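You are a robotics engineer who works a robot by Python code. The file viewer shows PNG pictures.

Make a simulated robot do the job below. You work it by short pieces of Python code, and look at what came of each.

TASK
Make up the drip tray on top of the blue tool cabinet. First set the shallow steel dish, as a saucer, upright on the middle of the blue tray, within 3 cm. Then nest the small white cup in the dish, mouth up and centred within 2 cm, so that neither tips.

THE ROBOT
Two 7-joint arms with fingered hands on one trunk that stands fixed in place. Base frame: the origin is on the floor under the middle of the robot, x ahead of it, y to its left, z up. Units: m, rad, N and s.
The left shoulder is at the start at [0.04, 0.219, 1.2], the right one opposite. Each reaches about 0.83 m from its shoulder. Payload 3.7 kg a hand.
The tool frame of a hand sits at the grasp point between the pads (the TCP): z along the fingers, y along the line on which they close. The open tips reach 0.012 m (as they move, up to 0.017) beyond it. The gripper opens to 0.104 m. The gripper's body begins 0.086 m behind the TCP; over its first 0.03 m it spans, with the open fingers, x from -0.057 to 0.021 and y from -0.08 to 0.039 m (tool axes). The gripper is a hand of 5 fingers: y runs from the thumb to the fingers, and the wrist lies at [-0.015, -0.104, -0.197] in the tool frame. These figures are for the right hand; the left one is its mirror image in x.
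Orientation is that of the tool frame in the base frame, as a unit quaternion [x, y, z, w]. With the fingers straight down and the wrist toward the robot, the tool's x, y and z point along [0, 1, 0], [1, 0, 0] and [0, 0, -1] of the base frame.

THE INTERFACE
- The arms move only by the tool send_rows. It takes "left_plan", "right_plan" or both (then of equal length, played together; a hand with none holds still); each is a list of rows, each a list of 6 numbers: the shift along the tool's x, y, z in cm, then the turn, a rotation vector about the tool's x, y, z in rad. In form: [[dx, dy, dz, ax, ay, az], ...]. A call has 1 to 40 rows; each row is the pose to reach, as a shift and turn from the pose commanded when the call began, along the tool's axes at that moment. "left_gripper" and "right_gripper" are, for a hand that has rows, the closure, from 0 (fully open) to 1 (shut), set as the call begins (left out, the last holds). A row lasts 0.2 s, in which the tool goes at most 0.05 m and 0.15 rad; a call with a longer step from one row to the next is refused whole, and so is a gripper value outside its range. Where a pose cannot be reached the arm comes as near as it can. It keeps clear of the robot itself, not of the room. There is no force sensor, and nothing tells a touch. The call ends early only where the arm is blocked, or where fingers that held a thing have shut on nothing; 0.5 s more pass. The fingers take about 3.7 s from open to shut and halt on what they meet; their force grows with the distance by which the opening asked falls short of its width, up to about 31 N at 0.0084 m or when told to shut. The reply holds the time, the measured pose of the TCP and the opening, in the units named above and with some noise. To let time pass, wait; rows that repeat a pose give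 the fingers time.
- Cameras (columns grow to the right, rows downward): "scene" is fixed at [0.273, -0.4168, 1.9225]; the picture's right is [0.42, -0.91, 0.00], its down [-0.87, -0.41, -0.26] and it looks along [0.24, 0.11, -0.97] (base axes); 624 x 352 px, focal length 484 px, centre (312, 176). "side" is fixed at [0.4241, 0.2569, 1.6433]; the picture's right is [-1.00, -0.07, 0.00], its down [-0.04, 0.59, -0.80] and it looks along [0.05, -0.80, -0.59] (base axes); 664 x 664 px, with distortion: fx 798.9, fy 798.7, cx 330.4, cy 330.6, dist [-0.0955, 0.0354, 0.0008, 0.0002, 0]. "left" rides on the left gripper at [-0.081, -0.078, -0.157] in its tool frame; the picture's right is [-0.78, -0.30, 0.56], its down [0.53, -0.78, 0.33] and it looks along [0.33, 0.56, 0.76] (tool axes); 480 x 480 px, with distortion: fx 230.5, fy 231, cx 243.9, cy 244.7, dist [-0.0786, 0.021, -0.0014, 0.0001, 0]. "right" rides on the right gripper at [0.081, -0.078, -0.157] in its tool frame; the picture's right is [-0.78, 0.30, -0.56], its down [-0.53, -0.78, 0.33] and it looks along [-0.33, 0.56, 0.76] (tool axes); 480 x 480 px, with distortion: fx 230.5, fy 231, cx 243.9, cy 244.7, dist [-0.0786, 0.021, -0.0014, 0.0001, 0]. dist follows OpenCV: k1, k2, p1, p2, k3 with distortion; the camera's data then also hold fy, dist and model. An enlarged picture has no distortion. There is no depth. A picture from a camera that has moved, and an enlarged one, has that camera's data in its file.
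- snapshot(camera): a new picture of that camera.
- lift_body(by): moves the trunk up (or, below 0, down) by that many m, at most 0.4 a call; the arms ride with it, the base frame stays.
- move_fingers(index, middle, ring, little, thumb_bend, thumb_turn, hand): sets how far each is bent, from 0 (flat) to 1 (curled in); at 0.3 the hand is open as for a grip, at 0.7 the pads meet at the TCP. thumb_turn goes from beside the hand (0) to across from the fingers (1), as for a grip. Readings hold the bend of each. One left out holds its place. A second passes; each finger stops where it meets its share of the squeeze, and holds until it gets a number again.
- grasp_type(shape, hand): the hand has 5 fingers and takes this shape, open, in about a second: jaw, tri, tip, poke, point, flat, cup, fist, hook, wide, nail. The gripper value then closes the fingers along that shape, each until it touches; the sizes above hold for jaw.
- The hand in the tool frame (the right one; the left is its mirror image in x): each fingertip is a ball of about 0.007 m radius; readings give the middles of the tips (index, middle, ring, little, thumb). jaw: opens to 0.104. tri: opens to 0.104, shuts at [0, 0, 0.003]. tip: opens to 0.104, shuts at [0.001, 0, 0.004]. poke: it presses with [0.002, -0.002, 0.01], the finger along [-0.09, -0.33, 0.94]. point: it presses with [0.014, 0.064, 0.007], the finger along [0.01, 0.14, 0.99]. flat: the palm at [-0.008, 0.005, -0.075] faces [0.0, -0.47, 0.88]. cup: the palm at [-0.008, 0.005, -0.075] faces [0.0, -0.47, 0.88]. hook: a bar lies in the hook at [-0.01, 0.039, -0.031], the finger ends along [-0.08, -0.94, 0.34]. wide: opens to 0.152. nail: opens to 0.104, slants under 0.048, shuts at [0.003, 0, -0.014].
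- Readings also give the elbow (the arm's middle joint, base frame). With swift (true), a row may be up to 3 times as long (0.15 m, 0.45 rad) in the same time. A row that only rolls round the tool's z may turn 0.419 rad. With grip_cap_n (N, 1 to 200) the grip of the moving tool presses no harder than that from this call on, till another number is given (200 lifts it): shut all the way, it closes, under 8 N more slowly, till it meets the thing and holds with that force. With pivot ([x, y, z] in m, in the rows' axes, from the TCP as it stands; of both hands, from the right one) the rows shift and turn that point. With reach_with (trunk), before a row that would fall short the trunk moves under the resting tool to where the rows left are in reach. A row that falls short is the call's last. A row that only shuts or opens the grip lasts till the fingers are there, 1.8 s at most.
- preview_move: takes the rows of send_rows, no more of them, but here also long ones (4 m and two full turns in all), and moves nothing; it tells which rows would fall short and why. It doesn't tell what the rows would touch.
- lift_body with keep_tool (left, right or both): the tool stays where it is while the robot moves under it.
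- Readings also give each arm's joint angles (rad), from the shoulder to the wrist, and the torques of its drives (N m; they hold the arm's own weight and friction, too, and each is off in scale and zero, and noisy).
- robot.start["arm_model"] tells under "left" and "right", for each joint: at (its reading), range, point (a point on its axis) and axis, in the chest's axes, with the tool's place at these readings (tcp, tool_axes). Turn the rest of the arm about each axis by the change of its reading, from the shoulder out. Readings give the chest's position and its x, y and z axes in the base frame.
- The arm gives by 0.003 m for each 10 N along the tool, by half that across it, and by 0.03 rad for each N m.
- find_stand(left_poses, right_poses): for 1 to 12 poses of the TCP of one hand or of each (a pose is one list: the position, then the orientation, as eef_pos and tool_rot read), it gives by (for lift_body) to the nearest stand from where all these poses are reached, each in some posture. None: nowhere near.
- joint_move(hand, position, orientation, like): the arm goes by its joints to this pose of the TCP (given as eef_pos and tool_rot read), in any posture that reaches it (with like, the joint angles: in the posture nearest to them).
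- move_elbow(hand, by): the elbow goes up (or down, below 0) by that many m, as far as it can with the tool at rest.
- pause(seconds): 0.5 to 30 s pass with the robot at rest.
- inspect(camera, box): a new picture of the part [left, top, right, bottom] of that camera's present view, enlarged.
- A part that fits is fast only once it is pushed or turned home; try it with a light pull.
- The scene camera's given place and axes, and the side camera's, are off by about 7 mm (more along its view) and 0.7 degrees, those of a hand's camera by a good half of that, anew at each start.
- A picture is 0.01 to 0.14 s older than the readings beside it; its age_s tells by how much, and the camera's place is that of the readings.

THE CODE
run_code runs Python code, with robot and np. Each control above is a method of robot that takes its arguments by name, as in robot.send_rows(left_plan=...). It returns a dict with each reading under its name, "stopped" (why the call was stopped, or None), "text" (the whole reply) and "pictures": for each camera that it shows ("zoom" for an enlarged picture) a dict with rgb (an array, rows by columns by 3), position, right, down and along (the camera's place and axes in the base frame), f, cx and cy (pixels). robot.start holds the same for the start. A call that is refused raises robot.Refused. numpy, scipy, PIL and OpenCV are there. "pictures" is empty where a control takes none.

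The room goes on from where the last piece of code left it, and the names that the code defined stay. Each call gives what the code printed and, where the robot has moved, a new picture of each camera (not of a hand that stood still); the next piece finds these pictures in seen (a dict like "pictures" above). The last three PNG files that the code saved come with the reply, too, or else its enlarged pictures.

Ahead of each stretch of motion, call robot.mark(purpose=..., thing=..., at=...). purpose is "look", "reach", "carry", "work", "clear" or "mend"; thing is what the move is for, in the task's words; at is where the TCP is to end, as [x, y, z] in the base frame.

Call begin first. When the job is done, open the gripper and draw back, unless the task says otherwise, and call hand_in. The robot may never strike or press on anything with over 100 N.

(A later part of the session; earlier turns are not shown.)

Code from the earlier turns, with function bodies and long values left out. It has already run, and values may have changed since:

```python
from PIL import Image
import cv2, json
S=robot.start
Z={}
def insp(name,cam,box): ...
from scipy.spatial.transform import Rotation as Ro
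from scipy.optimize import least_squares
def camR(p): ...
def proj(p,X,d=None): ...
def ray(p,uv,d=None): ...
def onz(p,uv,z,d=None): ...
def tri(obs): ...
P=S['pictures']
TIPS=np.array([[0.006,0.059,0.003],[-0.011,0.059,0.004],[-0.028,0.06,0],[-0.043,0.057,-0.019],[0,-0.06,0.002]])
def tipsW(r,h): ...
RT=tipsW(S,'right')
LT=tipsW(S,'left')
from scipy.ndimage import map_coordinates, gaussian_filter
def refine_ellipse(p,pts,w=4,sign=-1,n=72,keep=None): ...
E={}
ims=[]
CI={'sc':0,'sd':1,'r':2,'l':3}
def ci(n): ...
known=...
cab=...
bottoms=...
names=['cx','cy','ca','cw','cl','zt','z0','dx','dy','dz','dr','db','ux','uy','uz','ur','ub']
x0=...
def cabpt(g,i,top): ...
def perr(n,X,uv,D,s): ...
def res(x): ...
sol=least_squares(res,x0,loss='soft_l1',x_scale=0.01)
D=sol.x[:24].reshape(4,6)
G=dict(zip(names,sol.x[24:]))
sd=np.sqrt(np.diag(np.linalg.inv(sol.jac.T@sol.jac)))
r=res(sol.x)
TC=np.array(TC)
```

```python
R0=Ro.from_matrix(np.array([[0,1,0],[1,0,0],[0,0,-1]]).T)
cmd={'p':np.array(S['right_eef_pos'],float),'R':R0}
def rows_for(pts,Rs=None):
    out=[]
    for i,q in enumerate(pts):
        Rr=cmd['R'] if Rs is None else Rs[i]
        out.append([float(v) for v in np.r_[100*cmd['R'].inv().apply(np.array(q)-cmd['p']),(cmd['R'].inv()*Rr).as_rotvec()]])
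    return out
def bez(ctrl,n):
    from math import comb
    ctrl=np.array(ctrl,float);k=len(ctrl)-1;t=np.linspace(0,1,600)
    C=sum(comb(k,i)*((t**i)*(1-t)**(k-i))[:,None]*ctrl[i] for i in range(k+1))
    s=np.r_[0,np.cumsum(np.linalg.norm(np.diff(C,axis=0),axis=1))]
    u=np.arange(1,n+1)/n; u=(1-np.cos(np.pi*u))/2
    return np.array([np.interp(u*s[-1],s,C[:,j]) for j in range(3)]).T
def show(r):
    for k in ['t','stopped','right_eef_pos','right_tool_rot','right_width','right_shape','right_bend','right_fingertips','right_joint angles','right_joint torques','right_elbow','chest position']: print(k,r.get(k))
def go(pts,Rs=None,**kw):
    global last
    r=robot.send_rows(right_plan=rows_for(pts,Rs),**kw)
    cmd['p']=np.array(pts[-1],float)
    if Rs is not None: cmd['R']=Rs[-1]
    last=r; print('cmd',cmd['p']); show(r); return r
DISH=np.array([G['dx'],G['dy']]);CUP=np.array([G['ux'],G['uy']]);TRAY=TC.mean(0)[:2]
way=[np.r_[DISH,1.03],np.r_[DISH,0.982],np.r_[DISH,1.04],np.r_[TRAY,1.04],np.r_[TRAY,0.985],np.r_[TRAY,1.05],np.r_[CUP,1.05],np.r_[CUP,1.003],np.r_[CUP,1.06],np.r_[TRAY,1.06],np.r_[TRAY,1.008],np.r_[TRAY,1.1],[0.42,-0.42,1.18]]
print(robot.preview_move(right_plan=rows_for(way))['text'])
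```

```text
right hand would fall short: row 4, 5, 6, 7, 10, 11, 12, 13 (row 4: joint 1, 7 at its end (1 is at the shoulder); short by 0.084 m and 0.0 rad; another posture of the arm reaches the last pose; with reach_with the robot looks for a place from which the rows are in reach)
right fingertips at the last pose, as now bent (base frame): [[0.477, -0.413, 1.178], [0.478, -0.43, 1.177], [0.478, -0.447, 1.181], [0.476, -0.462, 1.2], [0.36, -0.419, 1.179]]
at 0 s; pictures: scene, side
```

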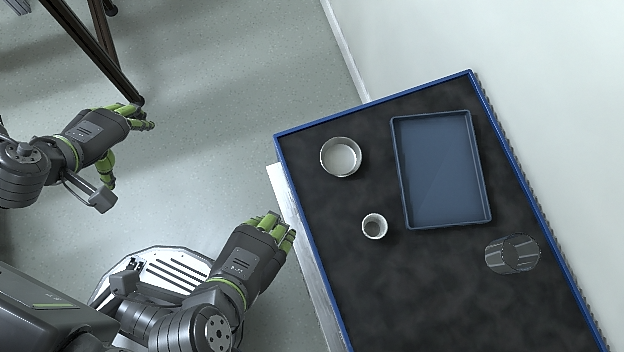

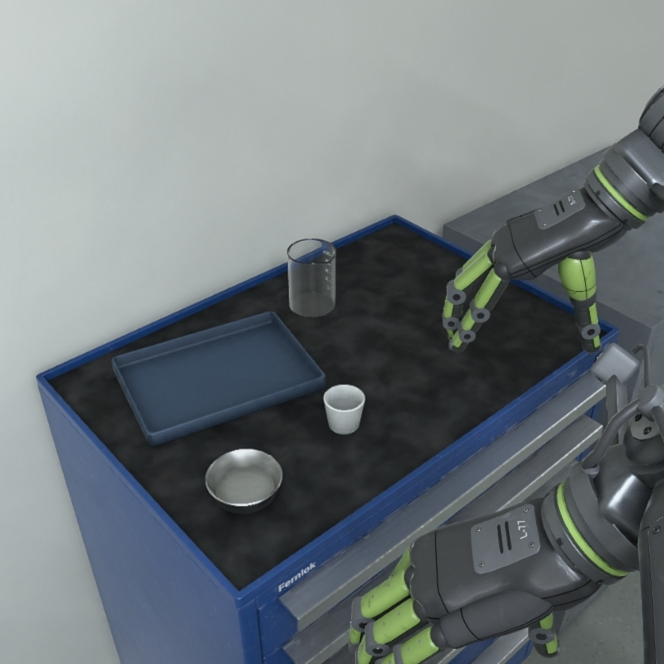

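```python
def RY(deg): return Ro.from_euler('z',deg,degrees=True)*R0
AM=S['arm_model']['right']
q0=np.array(AM['at']);PT=np.array(AM['point']);AX=np.array(AM['axis']);AX/=np.linalg.norm(AX,axis=1)[:,None];RG=np.array(AM['range'])
CH=np.array(S['chest position']);CA=np.array(S['chest axes']).T
def fk(q):
    Rm=np.eye(3);t=np.zeros(3);pts=[]
    for i in range(7):
        pts.append(Rm@PT[i]+t)
        Ri=Ro.from_rotvec(AX[i]*(q[i]-q0[i])).as_matrix()
        t=t+Rm@(PT[i]-Ri@PT[i]);Rm=Rm@Ri
    return CH+CA@(Rm@AM['tcp']+t),CA@Rm@np.array(AM['tool_axes']).T,CH+np.array(pts)@CA.T
def ik(p,Rr,qs,ez=None):
    def f(q):
        a,b,c=fk(q)
        r=np.r_[(a-p)*100,(Ro.from_matrix(b)*Rr.inv()).as_rotvec()*30,(q-qs)*0.03]
        if ez is not None:r=np.r_[r,(c[3,2]-ez)*10]
        return r
    s=least_squares(f,np.clip(qs,RG[:,0]+1e-3,RG[:,1]-1e-3),bounds=(RG[:,0],RG[:,1]))
    return s.x,np.linalg.norm(s.fun[:6]),fk(s.x)[2][3]
for nm,p in [('dish',np.r_[DISH,0.982]),('tray',np.r_[TRAY,1.0]),('cup',np.r_[CUP,1.0])]:
    for yaw in [15,0,-20,-40,-60]:
        for ez in [1.15,1.25,1.33]:
            q,e,el=ik(p,RY(yaw),q0,ez); print(nm,yaw,q.round(2),round(e,2),el.round(2))
for yd,yt,yc in [(-15,-30,-30),(-30,-30,-30),(-30,-45,-45),(15,0,0),(-45,-60,-60)]:
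    Rs=[RY(a) for a in [yd]*3+[yt]*3+[yc]*3+[yt]*4]
    print(yd,yt,yc,robot.preview_move(right_plan=rows_for(way,Rs))['text'].split('\n')[0])
```

```text
dish 15 [ 1.19  1.12 -1.11  1.58 -1.84  1.04 -2.97] 0.0 [ 0.19 -0.5   1.15]
dish 15 [ 1.96  1.09 -2.18  1.58 -1.53  0.68 -2.92] 0.0 [ 0.19 -0.49  1.25]
dish 15 [ 2.2   0.97 -2.57  1.58 -1.32  0.5  -2.96] 0.02 [ 0.2  -0.47  1.3 ]
dish 0 [ 1.2   1.11 -1.13  1.66 -2.05  1.12 -2.58] 0.0 [ 0.19 -0.49  1.15]
dish 0 [ 1.95  1.08 -2.15  1.66 -1.84  0.78 -2.42] 0.0 [ 0.2  -0.49  1.25]
dish 0 [ 2.21  0.95 -2.57  1.66 -1.71  0.58 -2.35] 0.02 [ 0.21 -0.47  1.3 ]
dish -20 [ 1.24  1.06 -1.19  1.71 -2.25  1.31 -2.14] 0.0 [ 0.2  -0.49  1.15]
dish -20 [ 1.91  1.03 -2.1   1.71 -2.05  1.01 -1.92] 0.0 [ 0.21 -0.48  1.25]
dish -20 [ 2.21  0.87 -2.57  1.71 -1.93  0.78 -1.79] 0.01 [ 0.22 -0.45  1.31]
dish -40 [-1.15  2.25  0.91  1.68 -2.03  1.17 -1.52] 0.05 [ 0.24 -0.46  1.27]
dish -40 [-1.15  2.25  0.91  1.68 -2.03  1.17 -1.52] 0.01 [ 0.24 -0.46  1.27]
dish -40 [-0.94  2.42  0.53  1.68 -1.88  0.95 -1.42] 0.0 [ 0.25 -0.42  1.33]
dish -60 [-1.15  2.38  0.87  1.59 -1.91  1.34 -1.23] 0.05 [ 0.26 -0.43  1.29]
dish -60 [-1.15  2.38  0.87  1.59 -1.91  1.34 -1.23] 0.01 [ 0.27 -0.43  1.29]
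dish -60 [-0.99  2.53  0.57  1.59 -1.74  1.14 -1.17] 0.0 [ 0.27 -0.39  1.33]
tray 15 [ 1.92  1.12 -2.17  1.28 -1.59  0.63 -3.  ] 10.01 [ 0.19 -0.5   1.24]
tray 15 [ 1.94  1.11 -2.21  1.28 -1.57  0.61 -3.  ] 10.01 [ 0.19 -0.5   1.24]
tray 15 [ 1.96  1.1  -2.25  1.28 -1.56  0.6  -3.  ] 10.01 [ 0.19 -0.49  1.25]
tray 0 [ 1.71  1.09 -1.84  1.09 -1.6   0.79 -3.  ] 4.86 [ 0.2  -0.49  1.22]
tray 0 [ 1.75  1.08 -1.91  1.09 -1.56  0.77 -3.  ] 4.86 [ 0.2  -0.49  1.22]
tray 0 [ 1.79  1.08 -1.97  1.09 -1.53  0.75 -3.  ] 4.87 [ 0.2  -0.49  1.23]
tray -20 [ 1.26  0.93 -0.91  0.87 -2.11  1.13 -2.93] 0.0 [ 0.24 -0.46  1.15]
tray -20 [ 1.88  0.92 -2.27  0.87 -1.3   0.73 -2.86] 0.0 [ 0.24 -0.46  1.25]
tray -20 [ 1.99  0.85 -2.57  0.88 -1.04  0.64 -2.93] 0.04 [ 0.25 -0.45  1.27]
tray -40 [ 1.28  0.89 -0.96  0.92 -2.34  1.24 -2.48] 0.0 [ 0.25 -0.46  1.15]
tray -40 [ 1.87  0.89 -2.22  0.92 -1.65  0.88 -2.29] 0.0 [ 0.25 -0.45  1.25]
tray -40 [ 1.99  0.8  -2.57  0.93 -1.39  0.75 -2.3 ] 0.04 [ 0.26 -0.44  1.28]
tray -60 [-1.15  2.5   0.37  0.85 -1.29  0.86 -1.93] 0.11 [ 0.28 -0.4   1.29]
tray -60 [-1.15  2.51  0.35  0.84 -1.26  0.85 -1.94] 0.03 [ 0.29 -0.4   1.29]
tray -60 [-1.13  2.57  0.21  0.85 -1.12  0.8  -1.97] 0.06 [ 0.29 -0.39  1.3 ]
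cup 15 [-0.08  1.71 -0.06  1.84 -1.61  0.76 -3.  ] 3.73 [ 0.06 -0.53  1.24]
cup 15 [-0.1   1.77 -0.09  1.84 -1.57  0.7  -3.  ] 3.71 [ 0.07 -0.53  1.26]
cup 15 [-0.12  1.81 -0.11  1.84 -1.54  0.65 -3.  ] 3.72 [ 0.07 -0.53  1.27]
cup 0 [ 0.04  1.41  0.1   1.8  -1.84  1.11 -2.91] 0.0 [ 0.06 -0.53  1.15]
cup 0 [-0.05  1.74 -0.1   1.8  -1.63  0.75 -2.83] 0.0 [ 0.06 -0.53  1.25]
cup 0 [-0.2   2.03 -0.22  1.8  -1.36  0.44 -2.88] 0.0 [ 0.09 -0.5   1.33]
cup -20 [ 0.2   1.4  -0.08  1.9  -2.1   1.24 -2.42] 0.0 [ 0.07 -0.53  1.15]
cup -20 [ 2.53  1.52 -2.57  1.9  -2.01  1.05 -2.31] 0.06 [ 0.07 -0.53  1.21]
cup -20 [-0.24  2.03 -0.13  1.9  -1.86  0.62 -2.09] 0.0 [ 0.09 -0.5   1.33]
cup -40 [-1.15  1.68  1.11  1.93 -2.16  1.28 -1.87] 0.03 [ 0.09 -0.53  1.21]
cup -40 [-0.59  1.78  0.46  1.93 -2.1   1.17 -1.8 ] 0.0 [ 0.1  -0.53  1.25]
cup -40 [-0.38  2.06  0.04  1.93 -1.99  0.89 -1.63] 0.0 [ 0.11 -0.5   1.33]
cup -60 [-1.15  1.8   1.08  1.9  -2.16  1.49 -1.5 ] 0.04 [ 0.13 -0.52  1.23]
cup -60 [-0.91  1.85  0.79  1.9  -2.11  1.42 -1.45] 0.0 [ 0.13 -0.52  1.25]
cup -60 [-0.56  2.11  0.23  1.9  -1.95  1.14 -1.31] 0.0 [ 0.14 -0.49  1.33]
-15 -30 -30 every row is in reach
-30 -30 -30 every row is in reach
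-30 -45 -45 every row is in reach
15 0 0 right hand would fall short: row 4, 5, 6, 7, 10, 11, 12, 13 (row 4: joint 1, 7 at its end (1 is at the shoulder); short by 0.154 m and 0.192 rad; another posture of the arm reaches the last pose; with reach_with the robot looks for a place from which the rows are in reach)
-45 -60 -60 every row is in reach
at 0 s; pictures: scene, side
```

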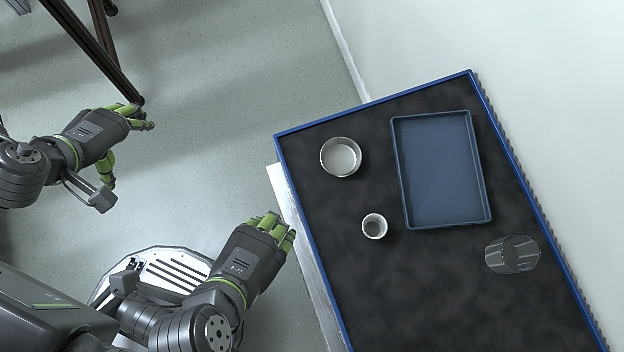

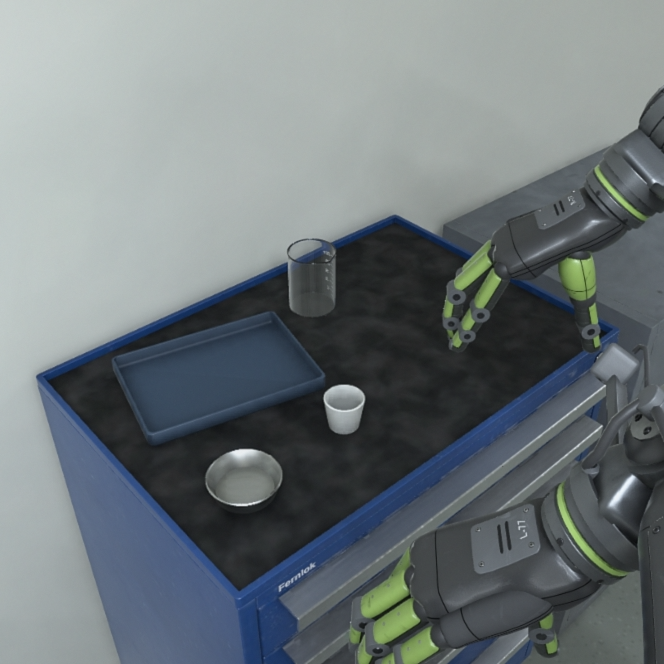

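```python
RG30=RY(-30)
def tcp_for(c,z,Rr,off=(-0.002,-0.002)):
    return np.r_[c,z]-Rr.apply([off[0],off[1],0])
pre=tcp_for(DISH,1.018,RG30)
n=13
pts=bez([cmd['p'],[0.45,-0.34,1.19],np.r_[pre[:2],1.12],pre],n)
Rs=[RY(-30*(1-np.cos(np.pi*min(1,(i+1)/(n-2))))/2) for i in range(n)]
print(np.linalg.norm(np.diff(pts,axis=0),axis=1).max())
t=robot.preview_move(right_plan=rows_for(list(pts)+way[1:],Rs+[RG30]*12))['text'];print(t)
if t.startswith('every row') and np.linalg.norm(np.diff(pts,axis=0),axis=1).max()<0.05:
    robot.mark(purpose='reach',thing='shallow steel dish',at=[float(v) for v in tcp_for(DISH,0.981,RG30)])
    r=robot.grasp_type(shape='tri',hand='right');show(r)
    r=go(pts,Rs,right_gripper=0.0)
    for c in ['right','side']:
        print(c,proj(r['pictures'][c],np.r_[DISH,0.985],D[2 if c=='right' else 1]))
```

```text
0.04444079663353906
every row is in reach
right fingertips at the last pose, as now bent (base frame): [[0.472, -0.442, 1.178], [0.464, -0.458, 1.177], [0.456, -0.472, 1.181], [0.447, -0.484, 1.2], [0.368, -0.389, 1.179]]
t 0.9
stopped None
right_eef_pos [0.2886, -0.3148, 1.219]
right_tool_rot [0.707, 0.707, 0.0, -0.003]
right_width 0.1017
right_shape tri
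right_bend [0.31, 0.3, 0.92, 0.92, 0.3, 0.97]
right_fingertips [[0.0081, 0.0579, 0.0032], [-0.0087, 0.0589, 0.0035], [-0.0246, -0.0085, -0.05], [-0.0362, -0.0089, -0.0559], [0.0002, -0.0593, 0.0018]]
right_joint angles [0.358, 1.744, 0.565, 2.314, -1.262, 1.655, -2.311]
right_joint torques [4.96, 8.21, 3.99, -3.76, -0.42, -0.84, 0.05]
right_elbow [0.0297, -0.5298, 1.2661]
chest position [0.0009, -0.0017, 1.1987]
cmd [ 0.5609 -0.3559  1.018 ]
t 4.5
stopped None
right_eef_pos [0.5605, -0.3538, 1.0209]
right_tool_rot [0.866, 0.5, -0.001, -0.001]
right_width 0.1022
right_shape tri
right_bend [0.31, 0.3, 0.95, 0.96, 0.3, 0.97]
right_fingertips [[0.0081, 0.0579, 0.0032], [-0.0087, 0.0589, 0.0035], [-0.0252, -0.0076, -0.0547], [-0.0357, -0.0081, -0.0616], [0.0, -0.0595, 0.0021]]
right_joint angles [-0.801, 2.402, 0.471, 1.71, -1.789, 0.846, -1.646]
right_joint torques [17.85, 4.65, 5.13, -3.0, -0.36, -0.01, 0.09]
right_elbow [0.2285, -0.4261, 1.3571]
chest position [0.0032, -0.0024, 1.1995]
Traceback (most recent call last):
  File "code12", line 16, in <module>
    print(c,proj(r['pictures'][c],np.r_[DISH,0.985],D[2 if c=='right' else 1]))
                 ~~~~~~~~~~~~~^^^
KeyError: 'right'
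at 5 s; pictures: scene, right, side
```

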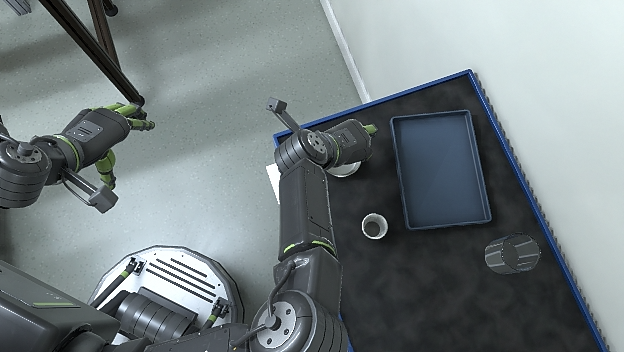

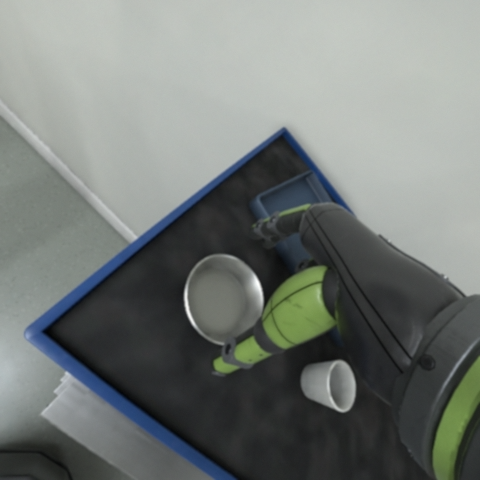

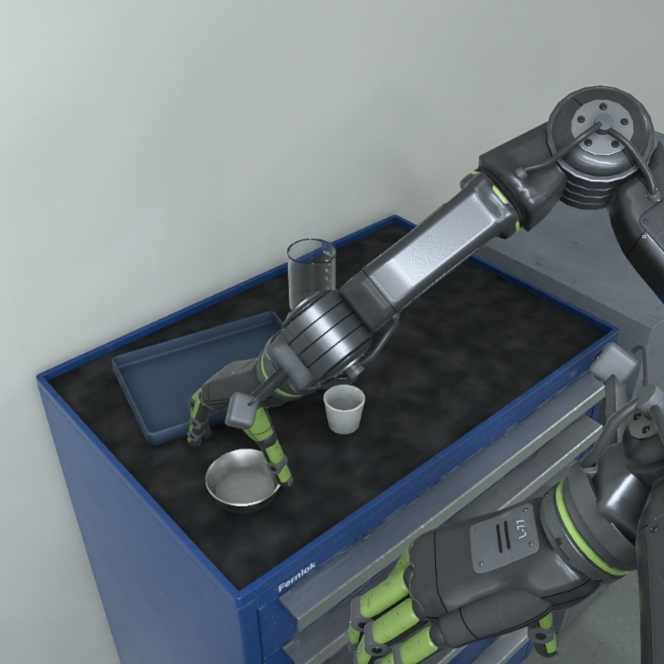

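```python
rs=robot.snapshot(camera='right');print(rs['text'])
insp('r_cup2','right',[288,345,368,425])
insp('r_dish2','right',[164,240,284,360])
insp('sd_h2','side',[170,385,310,525])
T2=np.array(last['right_eef_pos'])+Ro.from_quat(last['right_tool_rot']).apply(np.array(last['right_fingertips']))
print(T2)
print(proj(Z['sd_h2'],T2,D[1]))
def circ(c,r,z,n=60):
    t=np.linspace(0,2*np.pi,n,endpoint=False);return np.c_[c[0]+r*np.cos(t),c[1]+r*np.sin(t),np.full(n,z)]
def overlay(name,X,d):
    im=Z[name]['rgb'].copy()
    for q in proj(Z[name],X,d): cv2.circle(im,(int(q[0]),int(q[1])),2,(255,0,0),-1)
    Image.fromarray(im).save(name+'.png')
overlay('r_cup2',np.r_[circ(CUP,G['ur'],G['uz']),circ(CUP,G['ub'],G['z0'])],D[2])
overlay('r_dish2',circ(DISH,G['dr'],G['dz']),D[2])
overlay('sd_h2',np.r_[circ(DISH,G['dr'],G['dz']),T2],D[1])
```

```text
taken
r_cup2 {'position': array([ 0.5327, -0.2456,  1.1771]), 'right': array([-0.1309, -0.8219,  0.5543]), 'down': array([-0.9413, -0.0725, -0.3299]), 'along': array([ 0.3113, -0.5649, -0.7642]), 'f': 1231.7, 'cx': -233.0, 'cy': -545.4, 'age_s': 0.129, 'rgb': (480, 480, 3)}
r_dish2 {'position': array([ 0.5327, -0.2456,  1.1771]), 'right': array([-0.1309, -0.8219,  0.5543]), 'down': array([-0.9413, -0.0725, -0.3299]), 'along': array([ 0.3113, -0.5649, -0.7642]), 'f': 897.4, 'cx': 320.4, 'cy': 18.1, 'age_s': 0.129, 'rgb': (480, 480, 3)}
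sd_h2 {'position': array([0.4241, 0.2569, 1.6433]), 'right': array([-0.9979, -0.065 ,  0.    ]), 'down': array([-0.0386,  0.5931, -0.8042]), 'along': array([ 0.0522, -0.8025, -0.5943]), 'f': 3742.7, 'cx': 758.8, 'cy': -254.9, 'age_s': 0.132, 'rgb': (664, 664, 3)}
[[ 0.6147 -0.3757  1.0175]
 [ 0.6072 -0.3908  1.0172]
 [ 0.5415 -0.3719  1.0756]
 [ 0.5358 -0.3807  1.0825]
 [ 0.509  -0.324   1.019 ]]
[[116.9745 263.8473]
 [160.9318 221.8127]
 [409.4226 103.6847]
 [438.0876  55.5687]
 [538.6463 443.3401]]
at 5 s; pictures: r_cup2.png, r_dish2.png, sd_h2.png
```

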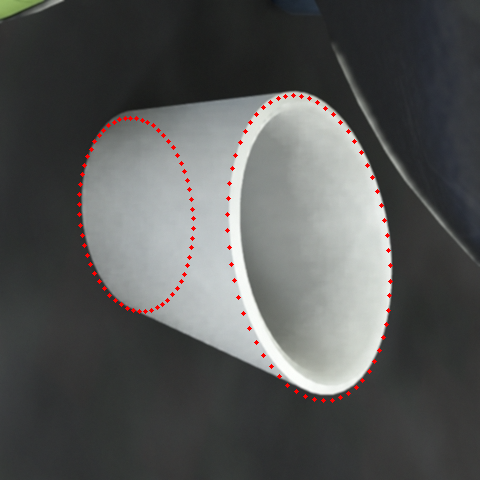

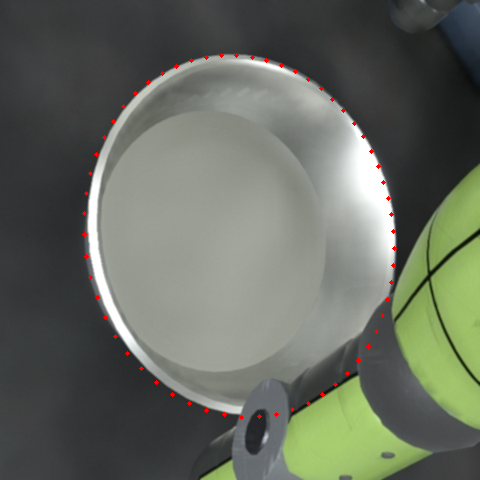

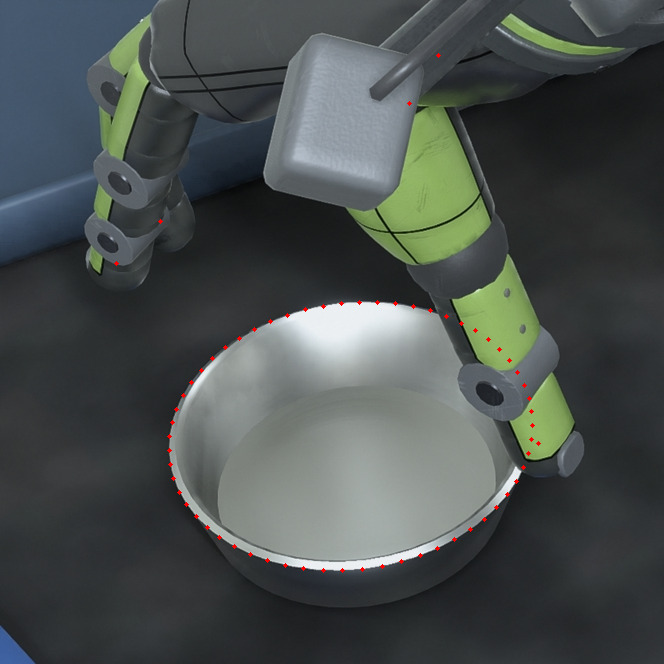

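```python
cmd['p']=np.array([0.5605,-0.3542,1.0204])
g=tcp_for(DISH+[0.0004,-0.0003],0.981,RG30,(0,-0.001))
r=go(bez([cmd['p'],np.r_[g[:2],1.005],g],5))
insp('r_dish3','right',[164,200,344,380])
insp('sd_h3','side',[170,405,310,545])
```

```text
cmd [ 0.5594 -0.3574  0.981 ]
t 6.0
stopped None
right_eef_pos [0.558, -0.3577, 0.9814]
right_tool_rot [0.866, 0.5, -0.001, -0.001]
right_width 0.1022
right_shape tri
right_bend [0.31, 0.3, 0.95, 0.96, 0.3, 0.97]
right_fingertips [[0.0081, 0.0579, 0.0032], [-0.0087, 0.0589, 0.0035], [-0.0252, -0.0076, -0.0547], [-0.0357, -0.0081, -0.0616], [0.0, -0.0595, 0.0021]]
right_joint angles [-0.88, 2.405, 0.449, 1.716, -1.894, 0.792, -1.541]
right_joint torques [18.22, 3.58, 4.66, -2.85, -0.48, 0.12, 0.11]
right_elbow [0.2376, -0.4283, 1.3409]
chest position [0.0034, -0.0024, 1.1995]
r_dish3 {'position': array([ 0.5318, -0.2472,  1.1386]), 'right': array([-0.1315, -0.8223,  0.5537]), 'down': array([-0.9408, -0.0723, -0.3309]), 'along': array([ 0.3121, -0.5645, -0.7642]), 'f': 591.4, 'cx': 212.5, 'cy': 117.4, 'age_s': 0.113, 'rgb': (480, 480, 3)}
sd_h3 {'position': array([0.4241, 0.2569, 1.6433]), 'right': array([-0.9979, -0.065 ,  0.    ]), 'down': array([-0.0386,  0.5931, -0.8042]), 'along': array([ 0.0522, -0.8025, -0.5943]), 'f': 3731.7, 'cx': 757.9, 'cy': -347.8, 'age_s': 0.115, 'rgb': (664, 664, 3)}
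at 6 s; pictures: scene, right, side, r_dish3.png, sd_h3.png
```

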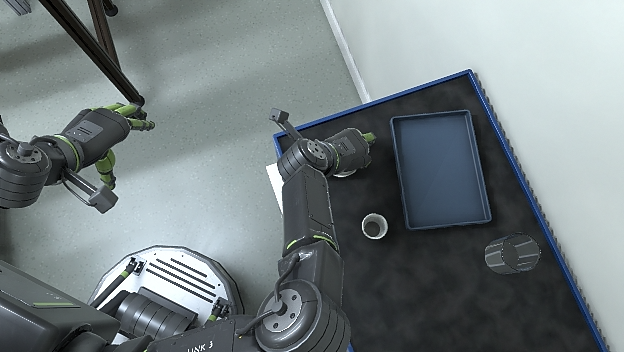

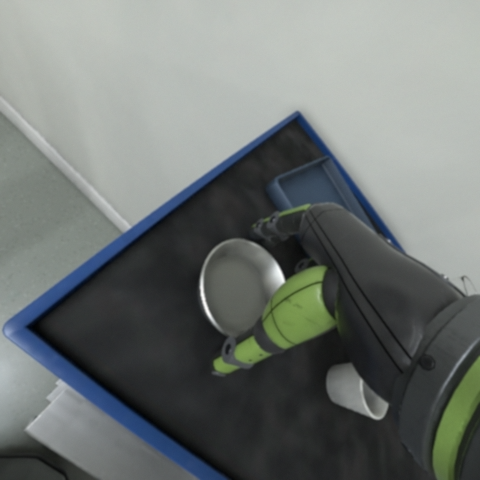

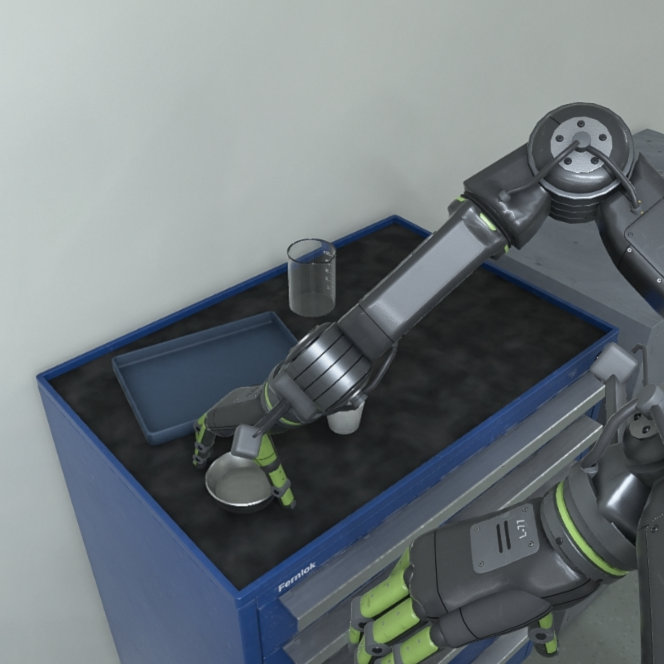

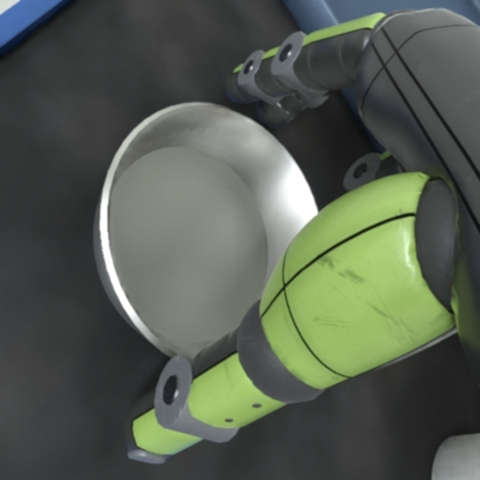

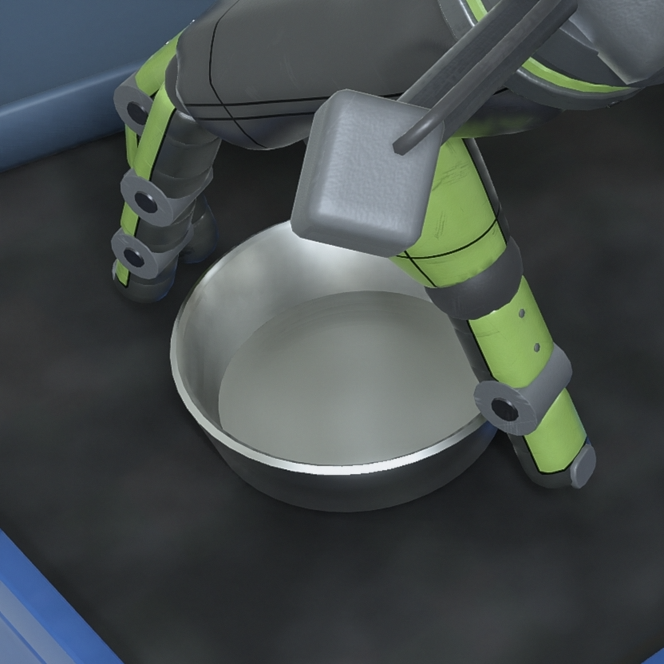

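```python
r=go([cmd['p']],right_gripper=1.0,grip_cap_n=9)
print(r['text'])
insp('r_dish4','right',[164,200,344,380])
insp('sd_h4','side',[170,405,310,545])
overlay('r_dish4',circ(DISH,G['dr'],G['dz']),D[2])
overlay('sd_h4',circ(DISH,G['dr'],G['dz']),D[1])
```

```text
cmd [ 0.5594 -0.3574  0.981 ]
t 7.9
stopped None
right_eef_pos [0.5579, -0.3579, 0.9815]
right_tool_rot [0.866, 0.5, -0.001, -0.001]
right_width 0.077
right_shape tri
right_bend [0.4, 0.41, 0.99, 1.0, 0.4, 0.99]
right_fingertips [[0.009, 0.0454, 0.0041], [-0.0087, 0.0447, 0.0035], [-0.0247, -0.0081, -0.0616], [-0.0366, -0.0075, -0.067], [0.0, -0.046, 0.0023]]
right_joint angles [-0.88, 2.405, 0.449, 1.716, -1.895, 0.792, -1.541]
right_joint torques [17.91, 4.04, 5.02, -3.38, -0.39, -0.05, 0.05]
right_elbow [0.2376, -0.4283, 1.3409]
chest position [0.0034, -0.0024, 1.1995]
t: 7.9
left_eef_pos: [0.3586, -0.0507, 1.1654]
left_tool_rot: [0.707, 0.707, 0.0, -0.002]
left_width: 0.1036
left_shape: jaw
left_bend: [0.3, 0.3, 0.3, 0.3, 0.3, 0.97]
left_fingertips: [[-0.0065, 0.0577, 0.0021], [0.0107, 0.0595, 0.0037], [0.028, 0.0608, -0.0004], [0.0426, 0.0572, -0.0193], [-0.0001, -0.059, 0.002]]
left_joint angles: [2.176, 0.176, -1.52, 1.984, 1.552, -1.627, 1.806]
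left_joint torques: [10.93, 1.61, 5.8, -3.16, -0.99, -0.33, 0.1]
left_elbow: [0.3005, 0.2519, 1.3818]
right_eef_pos: [0.5579, -0.3579, 0.9815]
right_tool_rot: [0.866, 0.5, -0.001, -0.001]
right_width: 0.077
right_shape: tri
right_bend: [0.4, 0.41, 0.99, 1.0, 0.4, 0.99]
right_fingertips: [[0.009, 0.0454, 0.0041], [-0.0087, 0.0447, 0.0035], [-0.0247, -0.0081, -0.0616], [-0.0366, -0.0075, -0.067], [0.0, -0.046, 0.0023]]
right_joint angles: [-0.88, 2.405, 0.449, 1.716, -1.895, 0.792, -1.541]
right_joint torques: [17.91, 4.04, 5.02, -3.38, -0.39, -0.05, 0.05]
right_elbow: [0.2376, -0.4283, 1.3409]
right joints allow a turn about the tool's z of: [0.873, -0.524]
trunk travel left (down, up): [-0.437, 0.035]
chest position: [0.0034, -0.0024, 1.1995]
chest axes: [[1.0, 0.0, -0.0024], [0.0, 1.0, 0.0016], [0.0024, -0.0016, 1.0]]
r_dish4 {'position': array([ 0.5318, -0.2474,  1.1386]), 'right': array([-0.1317, -0.8221,  0.5538]), 'down': array([-0.9408, -0.0723, -0.331 ]), 'along': array([ 0.3122, -0.5647, -0.764 ]), 'f': 591.4, 'cx': 212.5, 'cy': 117.4, 'age_s': 0.114, 'rgb': (480, 480, 3)}
sd_h4 {'position': array([0.4241, 0.2569, 1.6433]), 'right': array([-0.9979, -0.065 ,  0.    ]), 'down': array([-0.0386,  0.5931, -0.8042]), 'along': array([ 0.0522, -0.8025, -0.5943]), 'f': 3731.7, 'cx': 757.9, 'cy': -347.8, 'age_s': 0.116, 'rgb': (664, 664, 3)}
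at 8 s; pictures: scene, right, side, r_dish4.png, sd_h4.png
```

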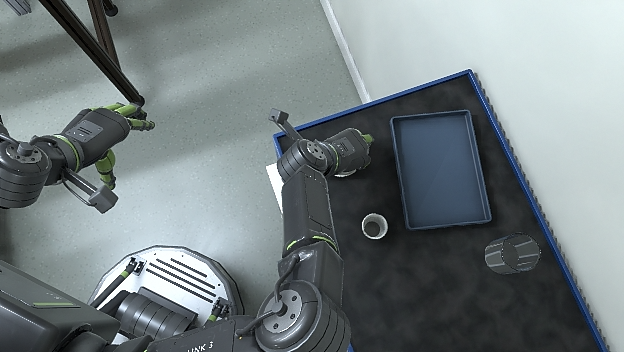

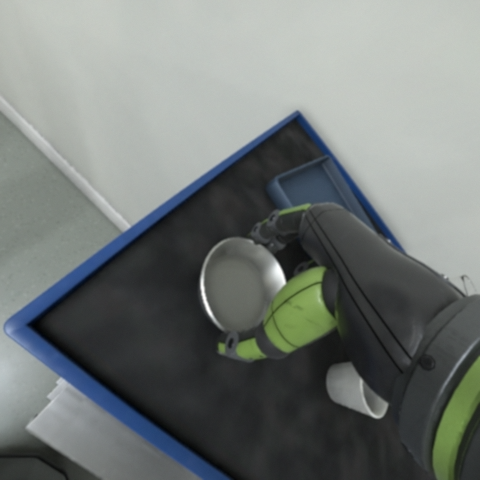

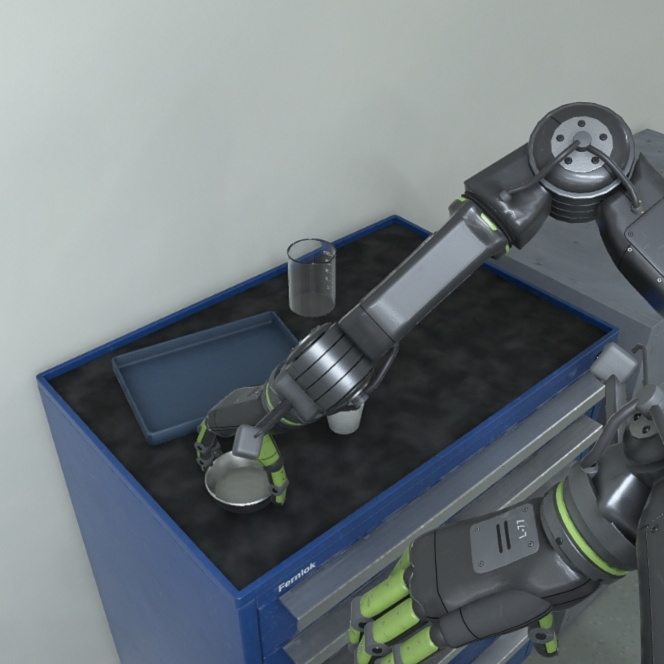

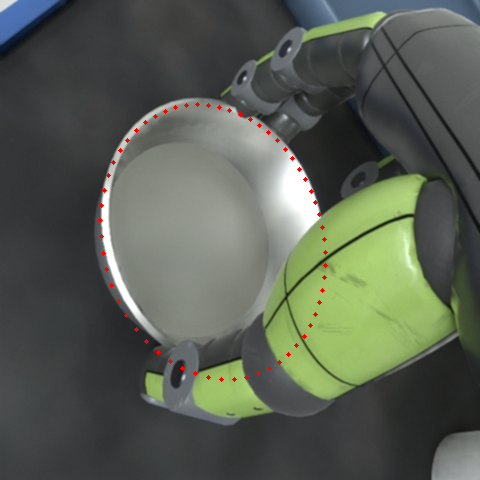

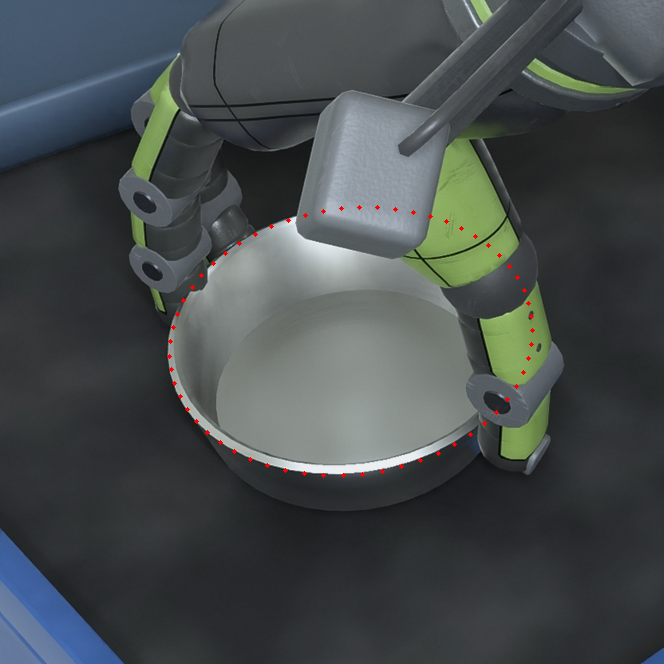

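```python
def inter(a,b,c,d):
    A=np.array([b-a,c-d]).T; t=np.linalg.solve(A,c-a); return a+t[0]*(b-a)
c1=onz(Z['sc_tray'],[(187,43),(387,25),(442,305),(230,328)],0.982,D[0])[:,:2]
c2=onz(Z['sd_tray'],[(140,482),(34,270),(480,140),(625,322)],0.982,D[1])[:,:2]
print(c1.mean(0),c2.mean(0))
TRAY=c1.mean(0)
a=cmd['p'].copy(); b=np.r_[TRAY,1.003]
pts=bez([a,np.r_[a[:2],1.05],np.r_[a[:2],1.075],np.r_[b[:2],1.07],np.r_[b[:2],1.045],b],15)
print(pts, np.linalg.norm(np.diff(pts,axis=0),axis=1).max())
t=robot.preview_move(right_plan=rows_for(list(pts)+way[4:]))['text'];print(t)
if t.startswith('every row'):
    robot.mark(purpose='carry',thing='shallow steel dish',at=[float(TRAY[0]),float(TRAY[1]),0.985])
    r=go(pts)
    insp('r_dish5','right',[164,200,344,380])
    insp('sd_h5','side',[100,260,340,500])
```

```text
[ 0.6228 -0.548 ] [ 0.6232 -0.5495]
[[ 0.5594 -0.3574  0.9841]
 [ 0.5595 -0.3575  0.9932]
 [ 0.5598 -0.3585  1.0078]
 [ 0.5616 -0.364   1.0265]
 [ 0.5668 -0.3794  1.0435]
 [ 0.5746 -0.4029  1.0537]
 [ 0.5835 -0.4298  1.0586]
 [ 0.5928 -0.4576  1.0596]
 [ 0.6018 -0.4849  1.0574]
 [ 0.6101 -0.5098  1.052 ]
 [ 0.617  -0.5306  1.0429]
 [ 0.6214 -0.5437  1.0292]
 [ 0.6227 -0.5476  1.0151]
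 [ 0.6228 -0.548   1.0061]
 [ 0.6228 -0.548   1.003 ]] 0.02939356630853064
every row is in reach
right fingertips at the last pose, as now bent (base frame): [[0.463, -0.435, 1.175], [0.454, -0.451, 1.175], [0.4, -0.438, 1.24], [0.395, -0.448, 1.246], [0.379, -0.397, 1.176]]
cmd [ 0.6228 -0.548   1.003 ]
t 11.2
stopped None
right_eef_pos [0.6229, -0.55, 1.002]
right_tool_rot [0.866, 0.5, -0.001, -0.001]
right_width 0.0753
right_shape tri
right_bend [0.4, 0.41, 1.0, 1.0, 0.42, 0.99]
right_fingertips [[0.0091, 0.0459, 0.0041], [-0.0087, 0.0447, 0.0035], [-0.026, -0.0048, -0.0654], [-0.0374, -0.0057, -0.0707], [0.0, -0.046, 0.0023]]
right_joint angles [-1.126, 2.288, 0.599, 0.949, -1.302, 0.691, -2.555]
right_joint torques [19.67, 3.88, 4.31, -3.48, -0.27, -1.17, 0.11]
right_elbow [0.2455, -0.4513, 1.2758]
chest position [0.0029, -0.0025, 1.1979]
r_dish5 {'position': array([ 0.5938, -0.439 ,  1.1585]), 'right': array([-0.1319, -0.8216,  0.5547]), 'down': array([-0.9399, -0.0741, -0.3333]), 'along': array([ 0.3149, -0.5653, -0.7625]), 'f': 591.4, 'cx': 212.5, 'cy': 117.4, 'age_s': 0.131, 'rgb': (480, 480, 3)}
sd_h5 {'position': array([0.4241, 0.2569, 1.6433]), 'right': array([-0.9979, -0.065 ,  0.    ]), 'down': array([-0.0386,  0.5931, -0.8042]), 'along': array([ 0.0522, -0.8025, -0.5943]), 'f': 2184.8, 'cx': 637.5, 'cy': 195.1, 'age_s': 0.134, 'rgb': (664, 664, 3)}
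at 11 s; pictures: scene, right, side, r_dish5.png, sd_h5.png
```

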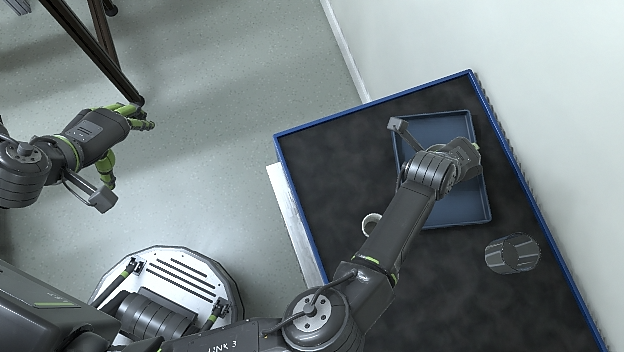

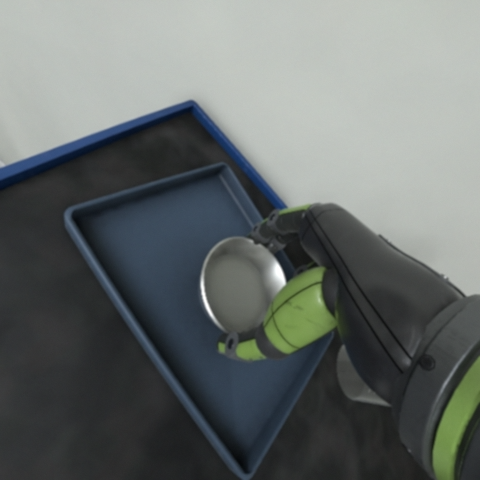

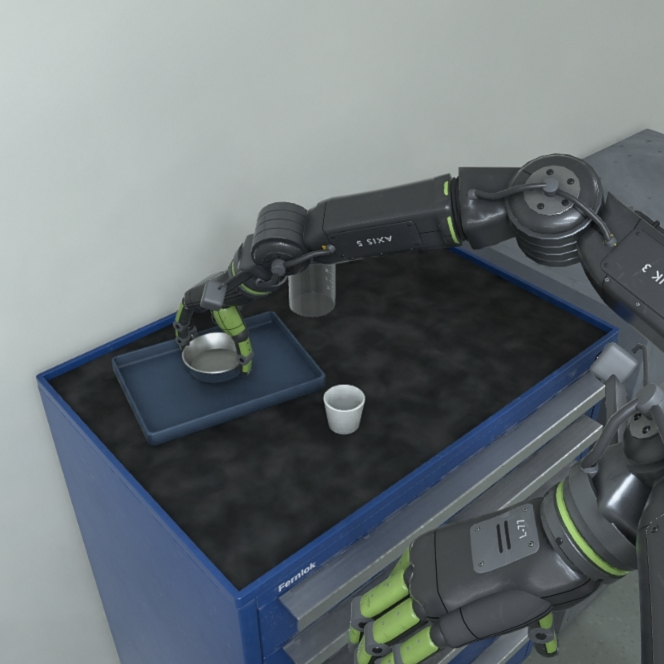

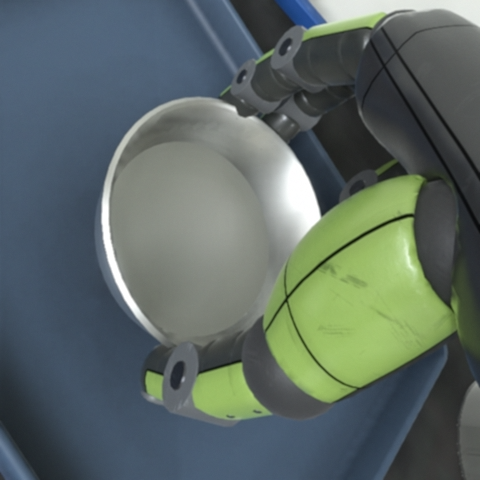

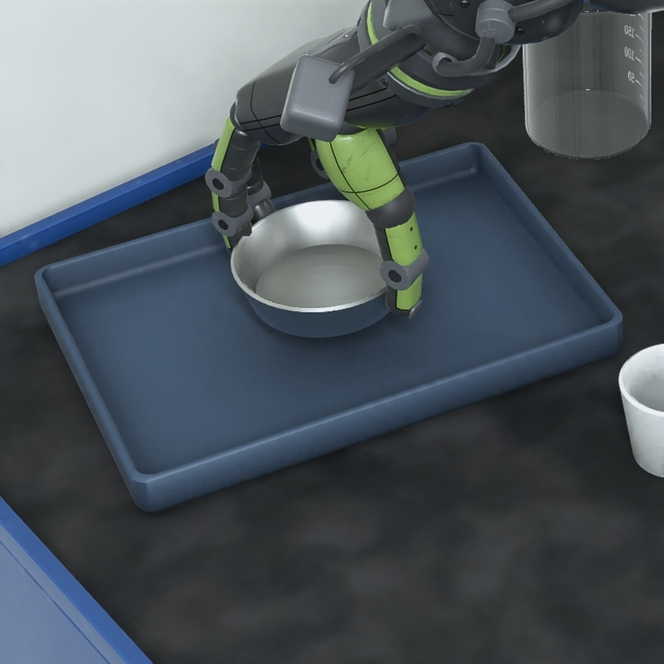

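```python
insp('sd_tc','side',[235,295,345,405])
insp('r_tc','right',[180,135,260,215])
insp('r_tc2','right',[40,175,120,255])
for n in ['sd_tc','r_tc','r_tc2']:
    im=np.clip(Z[n]['rgb'].astype(float)*2.0,0,255).astype(np.uint8);Image.fromarray(im).save(n+'.png')
```

```text
sd_tc {'position': array([0.4241, 0.2569, 1.6433]), 'right': array([-0.9979, -0.065 ,  0.    ]), 'down': array([-0.0386,  0.5931, -0.8042]), 'along': array([ 0.0522, -0.8025, -0.5943]), 'f': 4813.2, 'cx': 575.7, 'cy': 214.9, 'age_s': 0.134, 'rgb': (664, 664, 3)}
r_tc {'position': array([ 0.5938, -0.439 ,  1.1585]), 'right': array([-0.1319, -0.8216,  0.5547]), 'down': array([-0.9399, -0.0741, -0.3333]), 'along': array([ 0.3149, -0.5653, -0.7625]), 'f': 1348.6, 'cx': 383.1, 'cy': 653.3, 'age_s': 0.131, 'rgb': (480, 480, 3)}
r_tc2 {'position': array([ 0.5938, -0.439 ,  1.1585]), 'right': array([-0.1319, -0.8216,  0.5547]), 'down': array([-0.9399, -0.0741, -0.3333]), 'along': array([ 0.3149, -0.5653, -0.7625]), 'f': 1239.0, 'cx': 1161.1, 'cy': 407.1, 'age_s': 0.131, 'rgb': (480, 480, 3)}
at 11 s; pictures: sd_tc.png, r_tc.png, r_tc2.png
```

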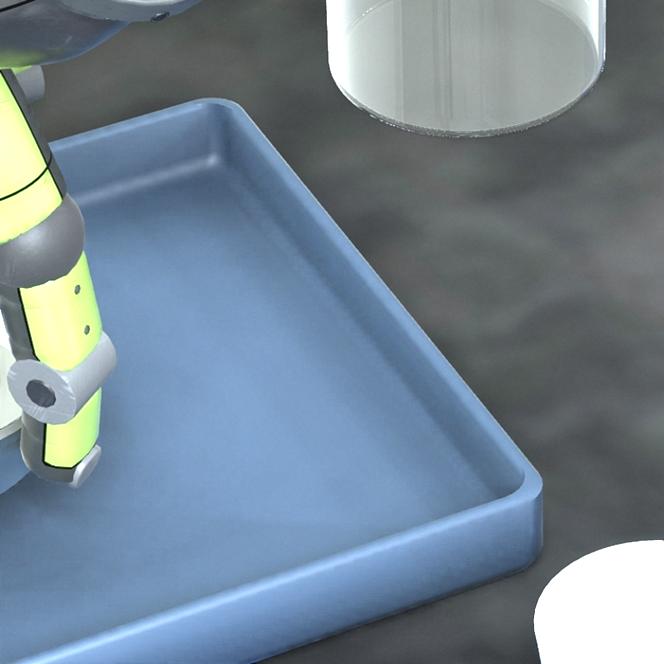

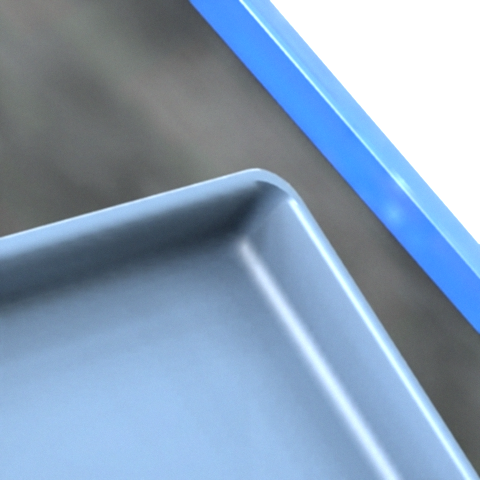

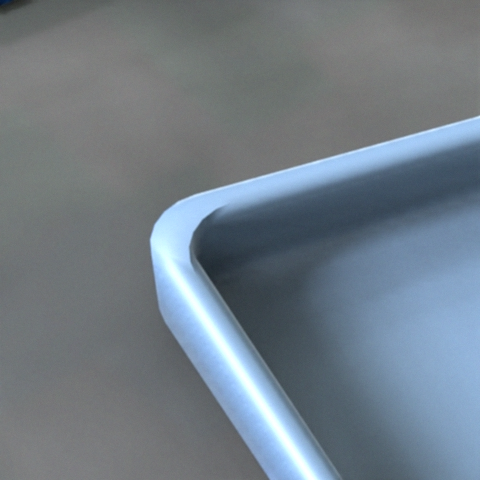

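```python
b=np.array([0.6226,-0.5468,0.9853])
r=go(bez([cmd['p'],b],4))
insp('r_dish6','right',[164,200,344,380])
insp('sd_h6','side',[160,305,270,415])
d=np.abs(Z['r_dish6']['rgb'].astype(int)-Z['r_dish5']['rgb'].astype(int)).sum(2)
Image.fromarray(np.clip(d*2,0,255).astype(np.uint8)).save('diff.png')
```

```text
cmd [ 0.6226 -0.5468  0.9853]
t 12.3
stopped None
right_eef_pos [0.6224, -0.547, 0.9835]
right_tool_rot [0.866, 0.5, -0.001, -0.001]
right_width 0.0753
right_shape tri
right_bend [0.4, 0.41, 1.0, 1.0, 0.42, 0.99]
right_fingertips [[0.0091, 0.0459, 0.0041], [-0.0087, 0.0447, 0.0035], [-0.026, -0.0048, -0.0654], [-0.0374, -0.0057, -0.0707], [0.0, -0.046, 0.0023]]
right_joint angles [-1.159, 2.292, 0.588, 0.955, -1.309, 0.653, -2.531]
right_joint torques [19.79, 4.39, 4.37, -4.05, -0.21, -1.08, 0.1]
right_elbow [0.2452, -0.4505, 1.2713]
chest position [0.0029, -0.0026, 1.1979]
r_dish6 {'position': array([ 0.5947, -0.4379,  1.1413]), 'right': array([-0.1324, -0.822 ,  0.5538]), 'down': array([-0.9404, -0.0723, -0.3322]), 'along': array([ 0.3131, -0.5649, -0.7635]), 'f': 591.4, 'cx': 212.5, 'cy': 117.4, 'age_s': 0.131, 'rgb': (480, 480, 3)}
sd_h6 {'position': array([0.4241, 0.2569, 1.6433]), 'right': array([-0.9979, -0.065 ,  0.    ]), 'down': array([-0.0386,  0.5931, -0.8042]), 'along': array([ 0.0522, -0.8025, -0.5943]), 'f': 4784.3, 'cx': 1026.1, 'cy': 155.0, 'age_s': 0.134, 'rgb': (664, 664, 3)}
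at 12 s; pictures: scene, right, side, r_dish6.png, sd_h6.png, diff.png
```

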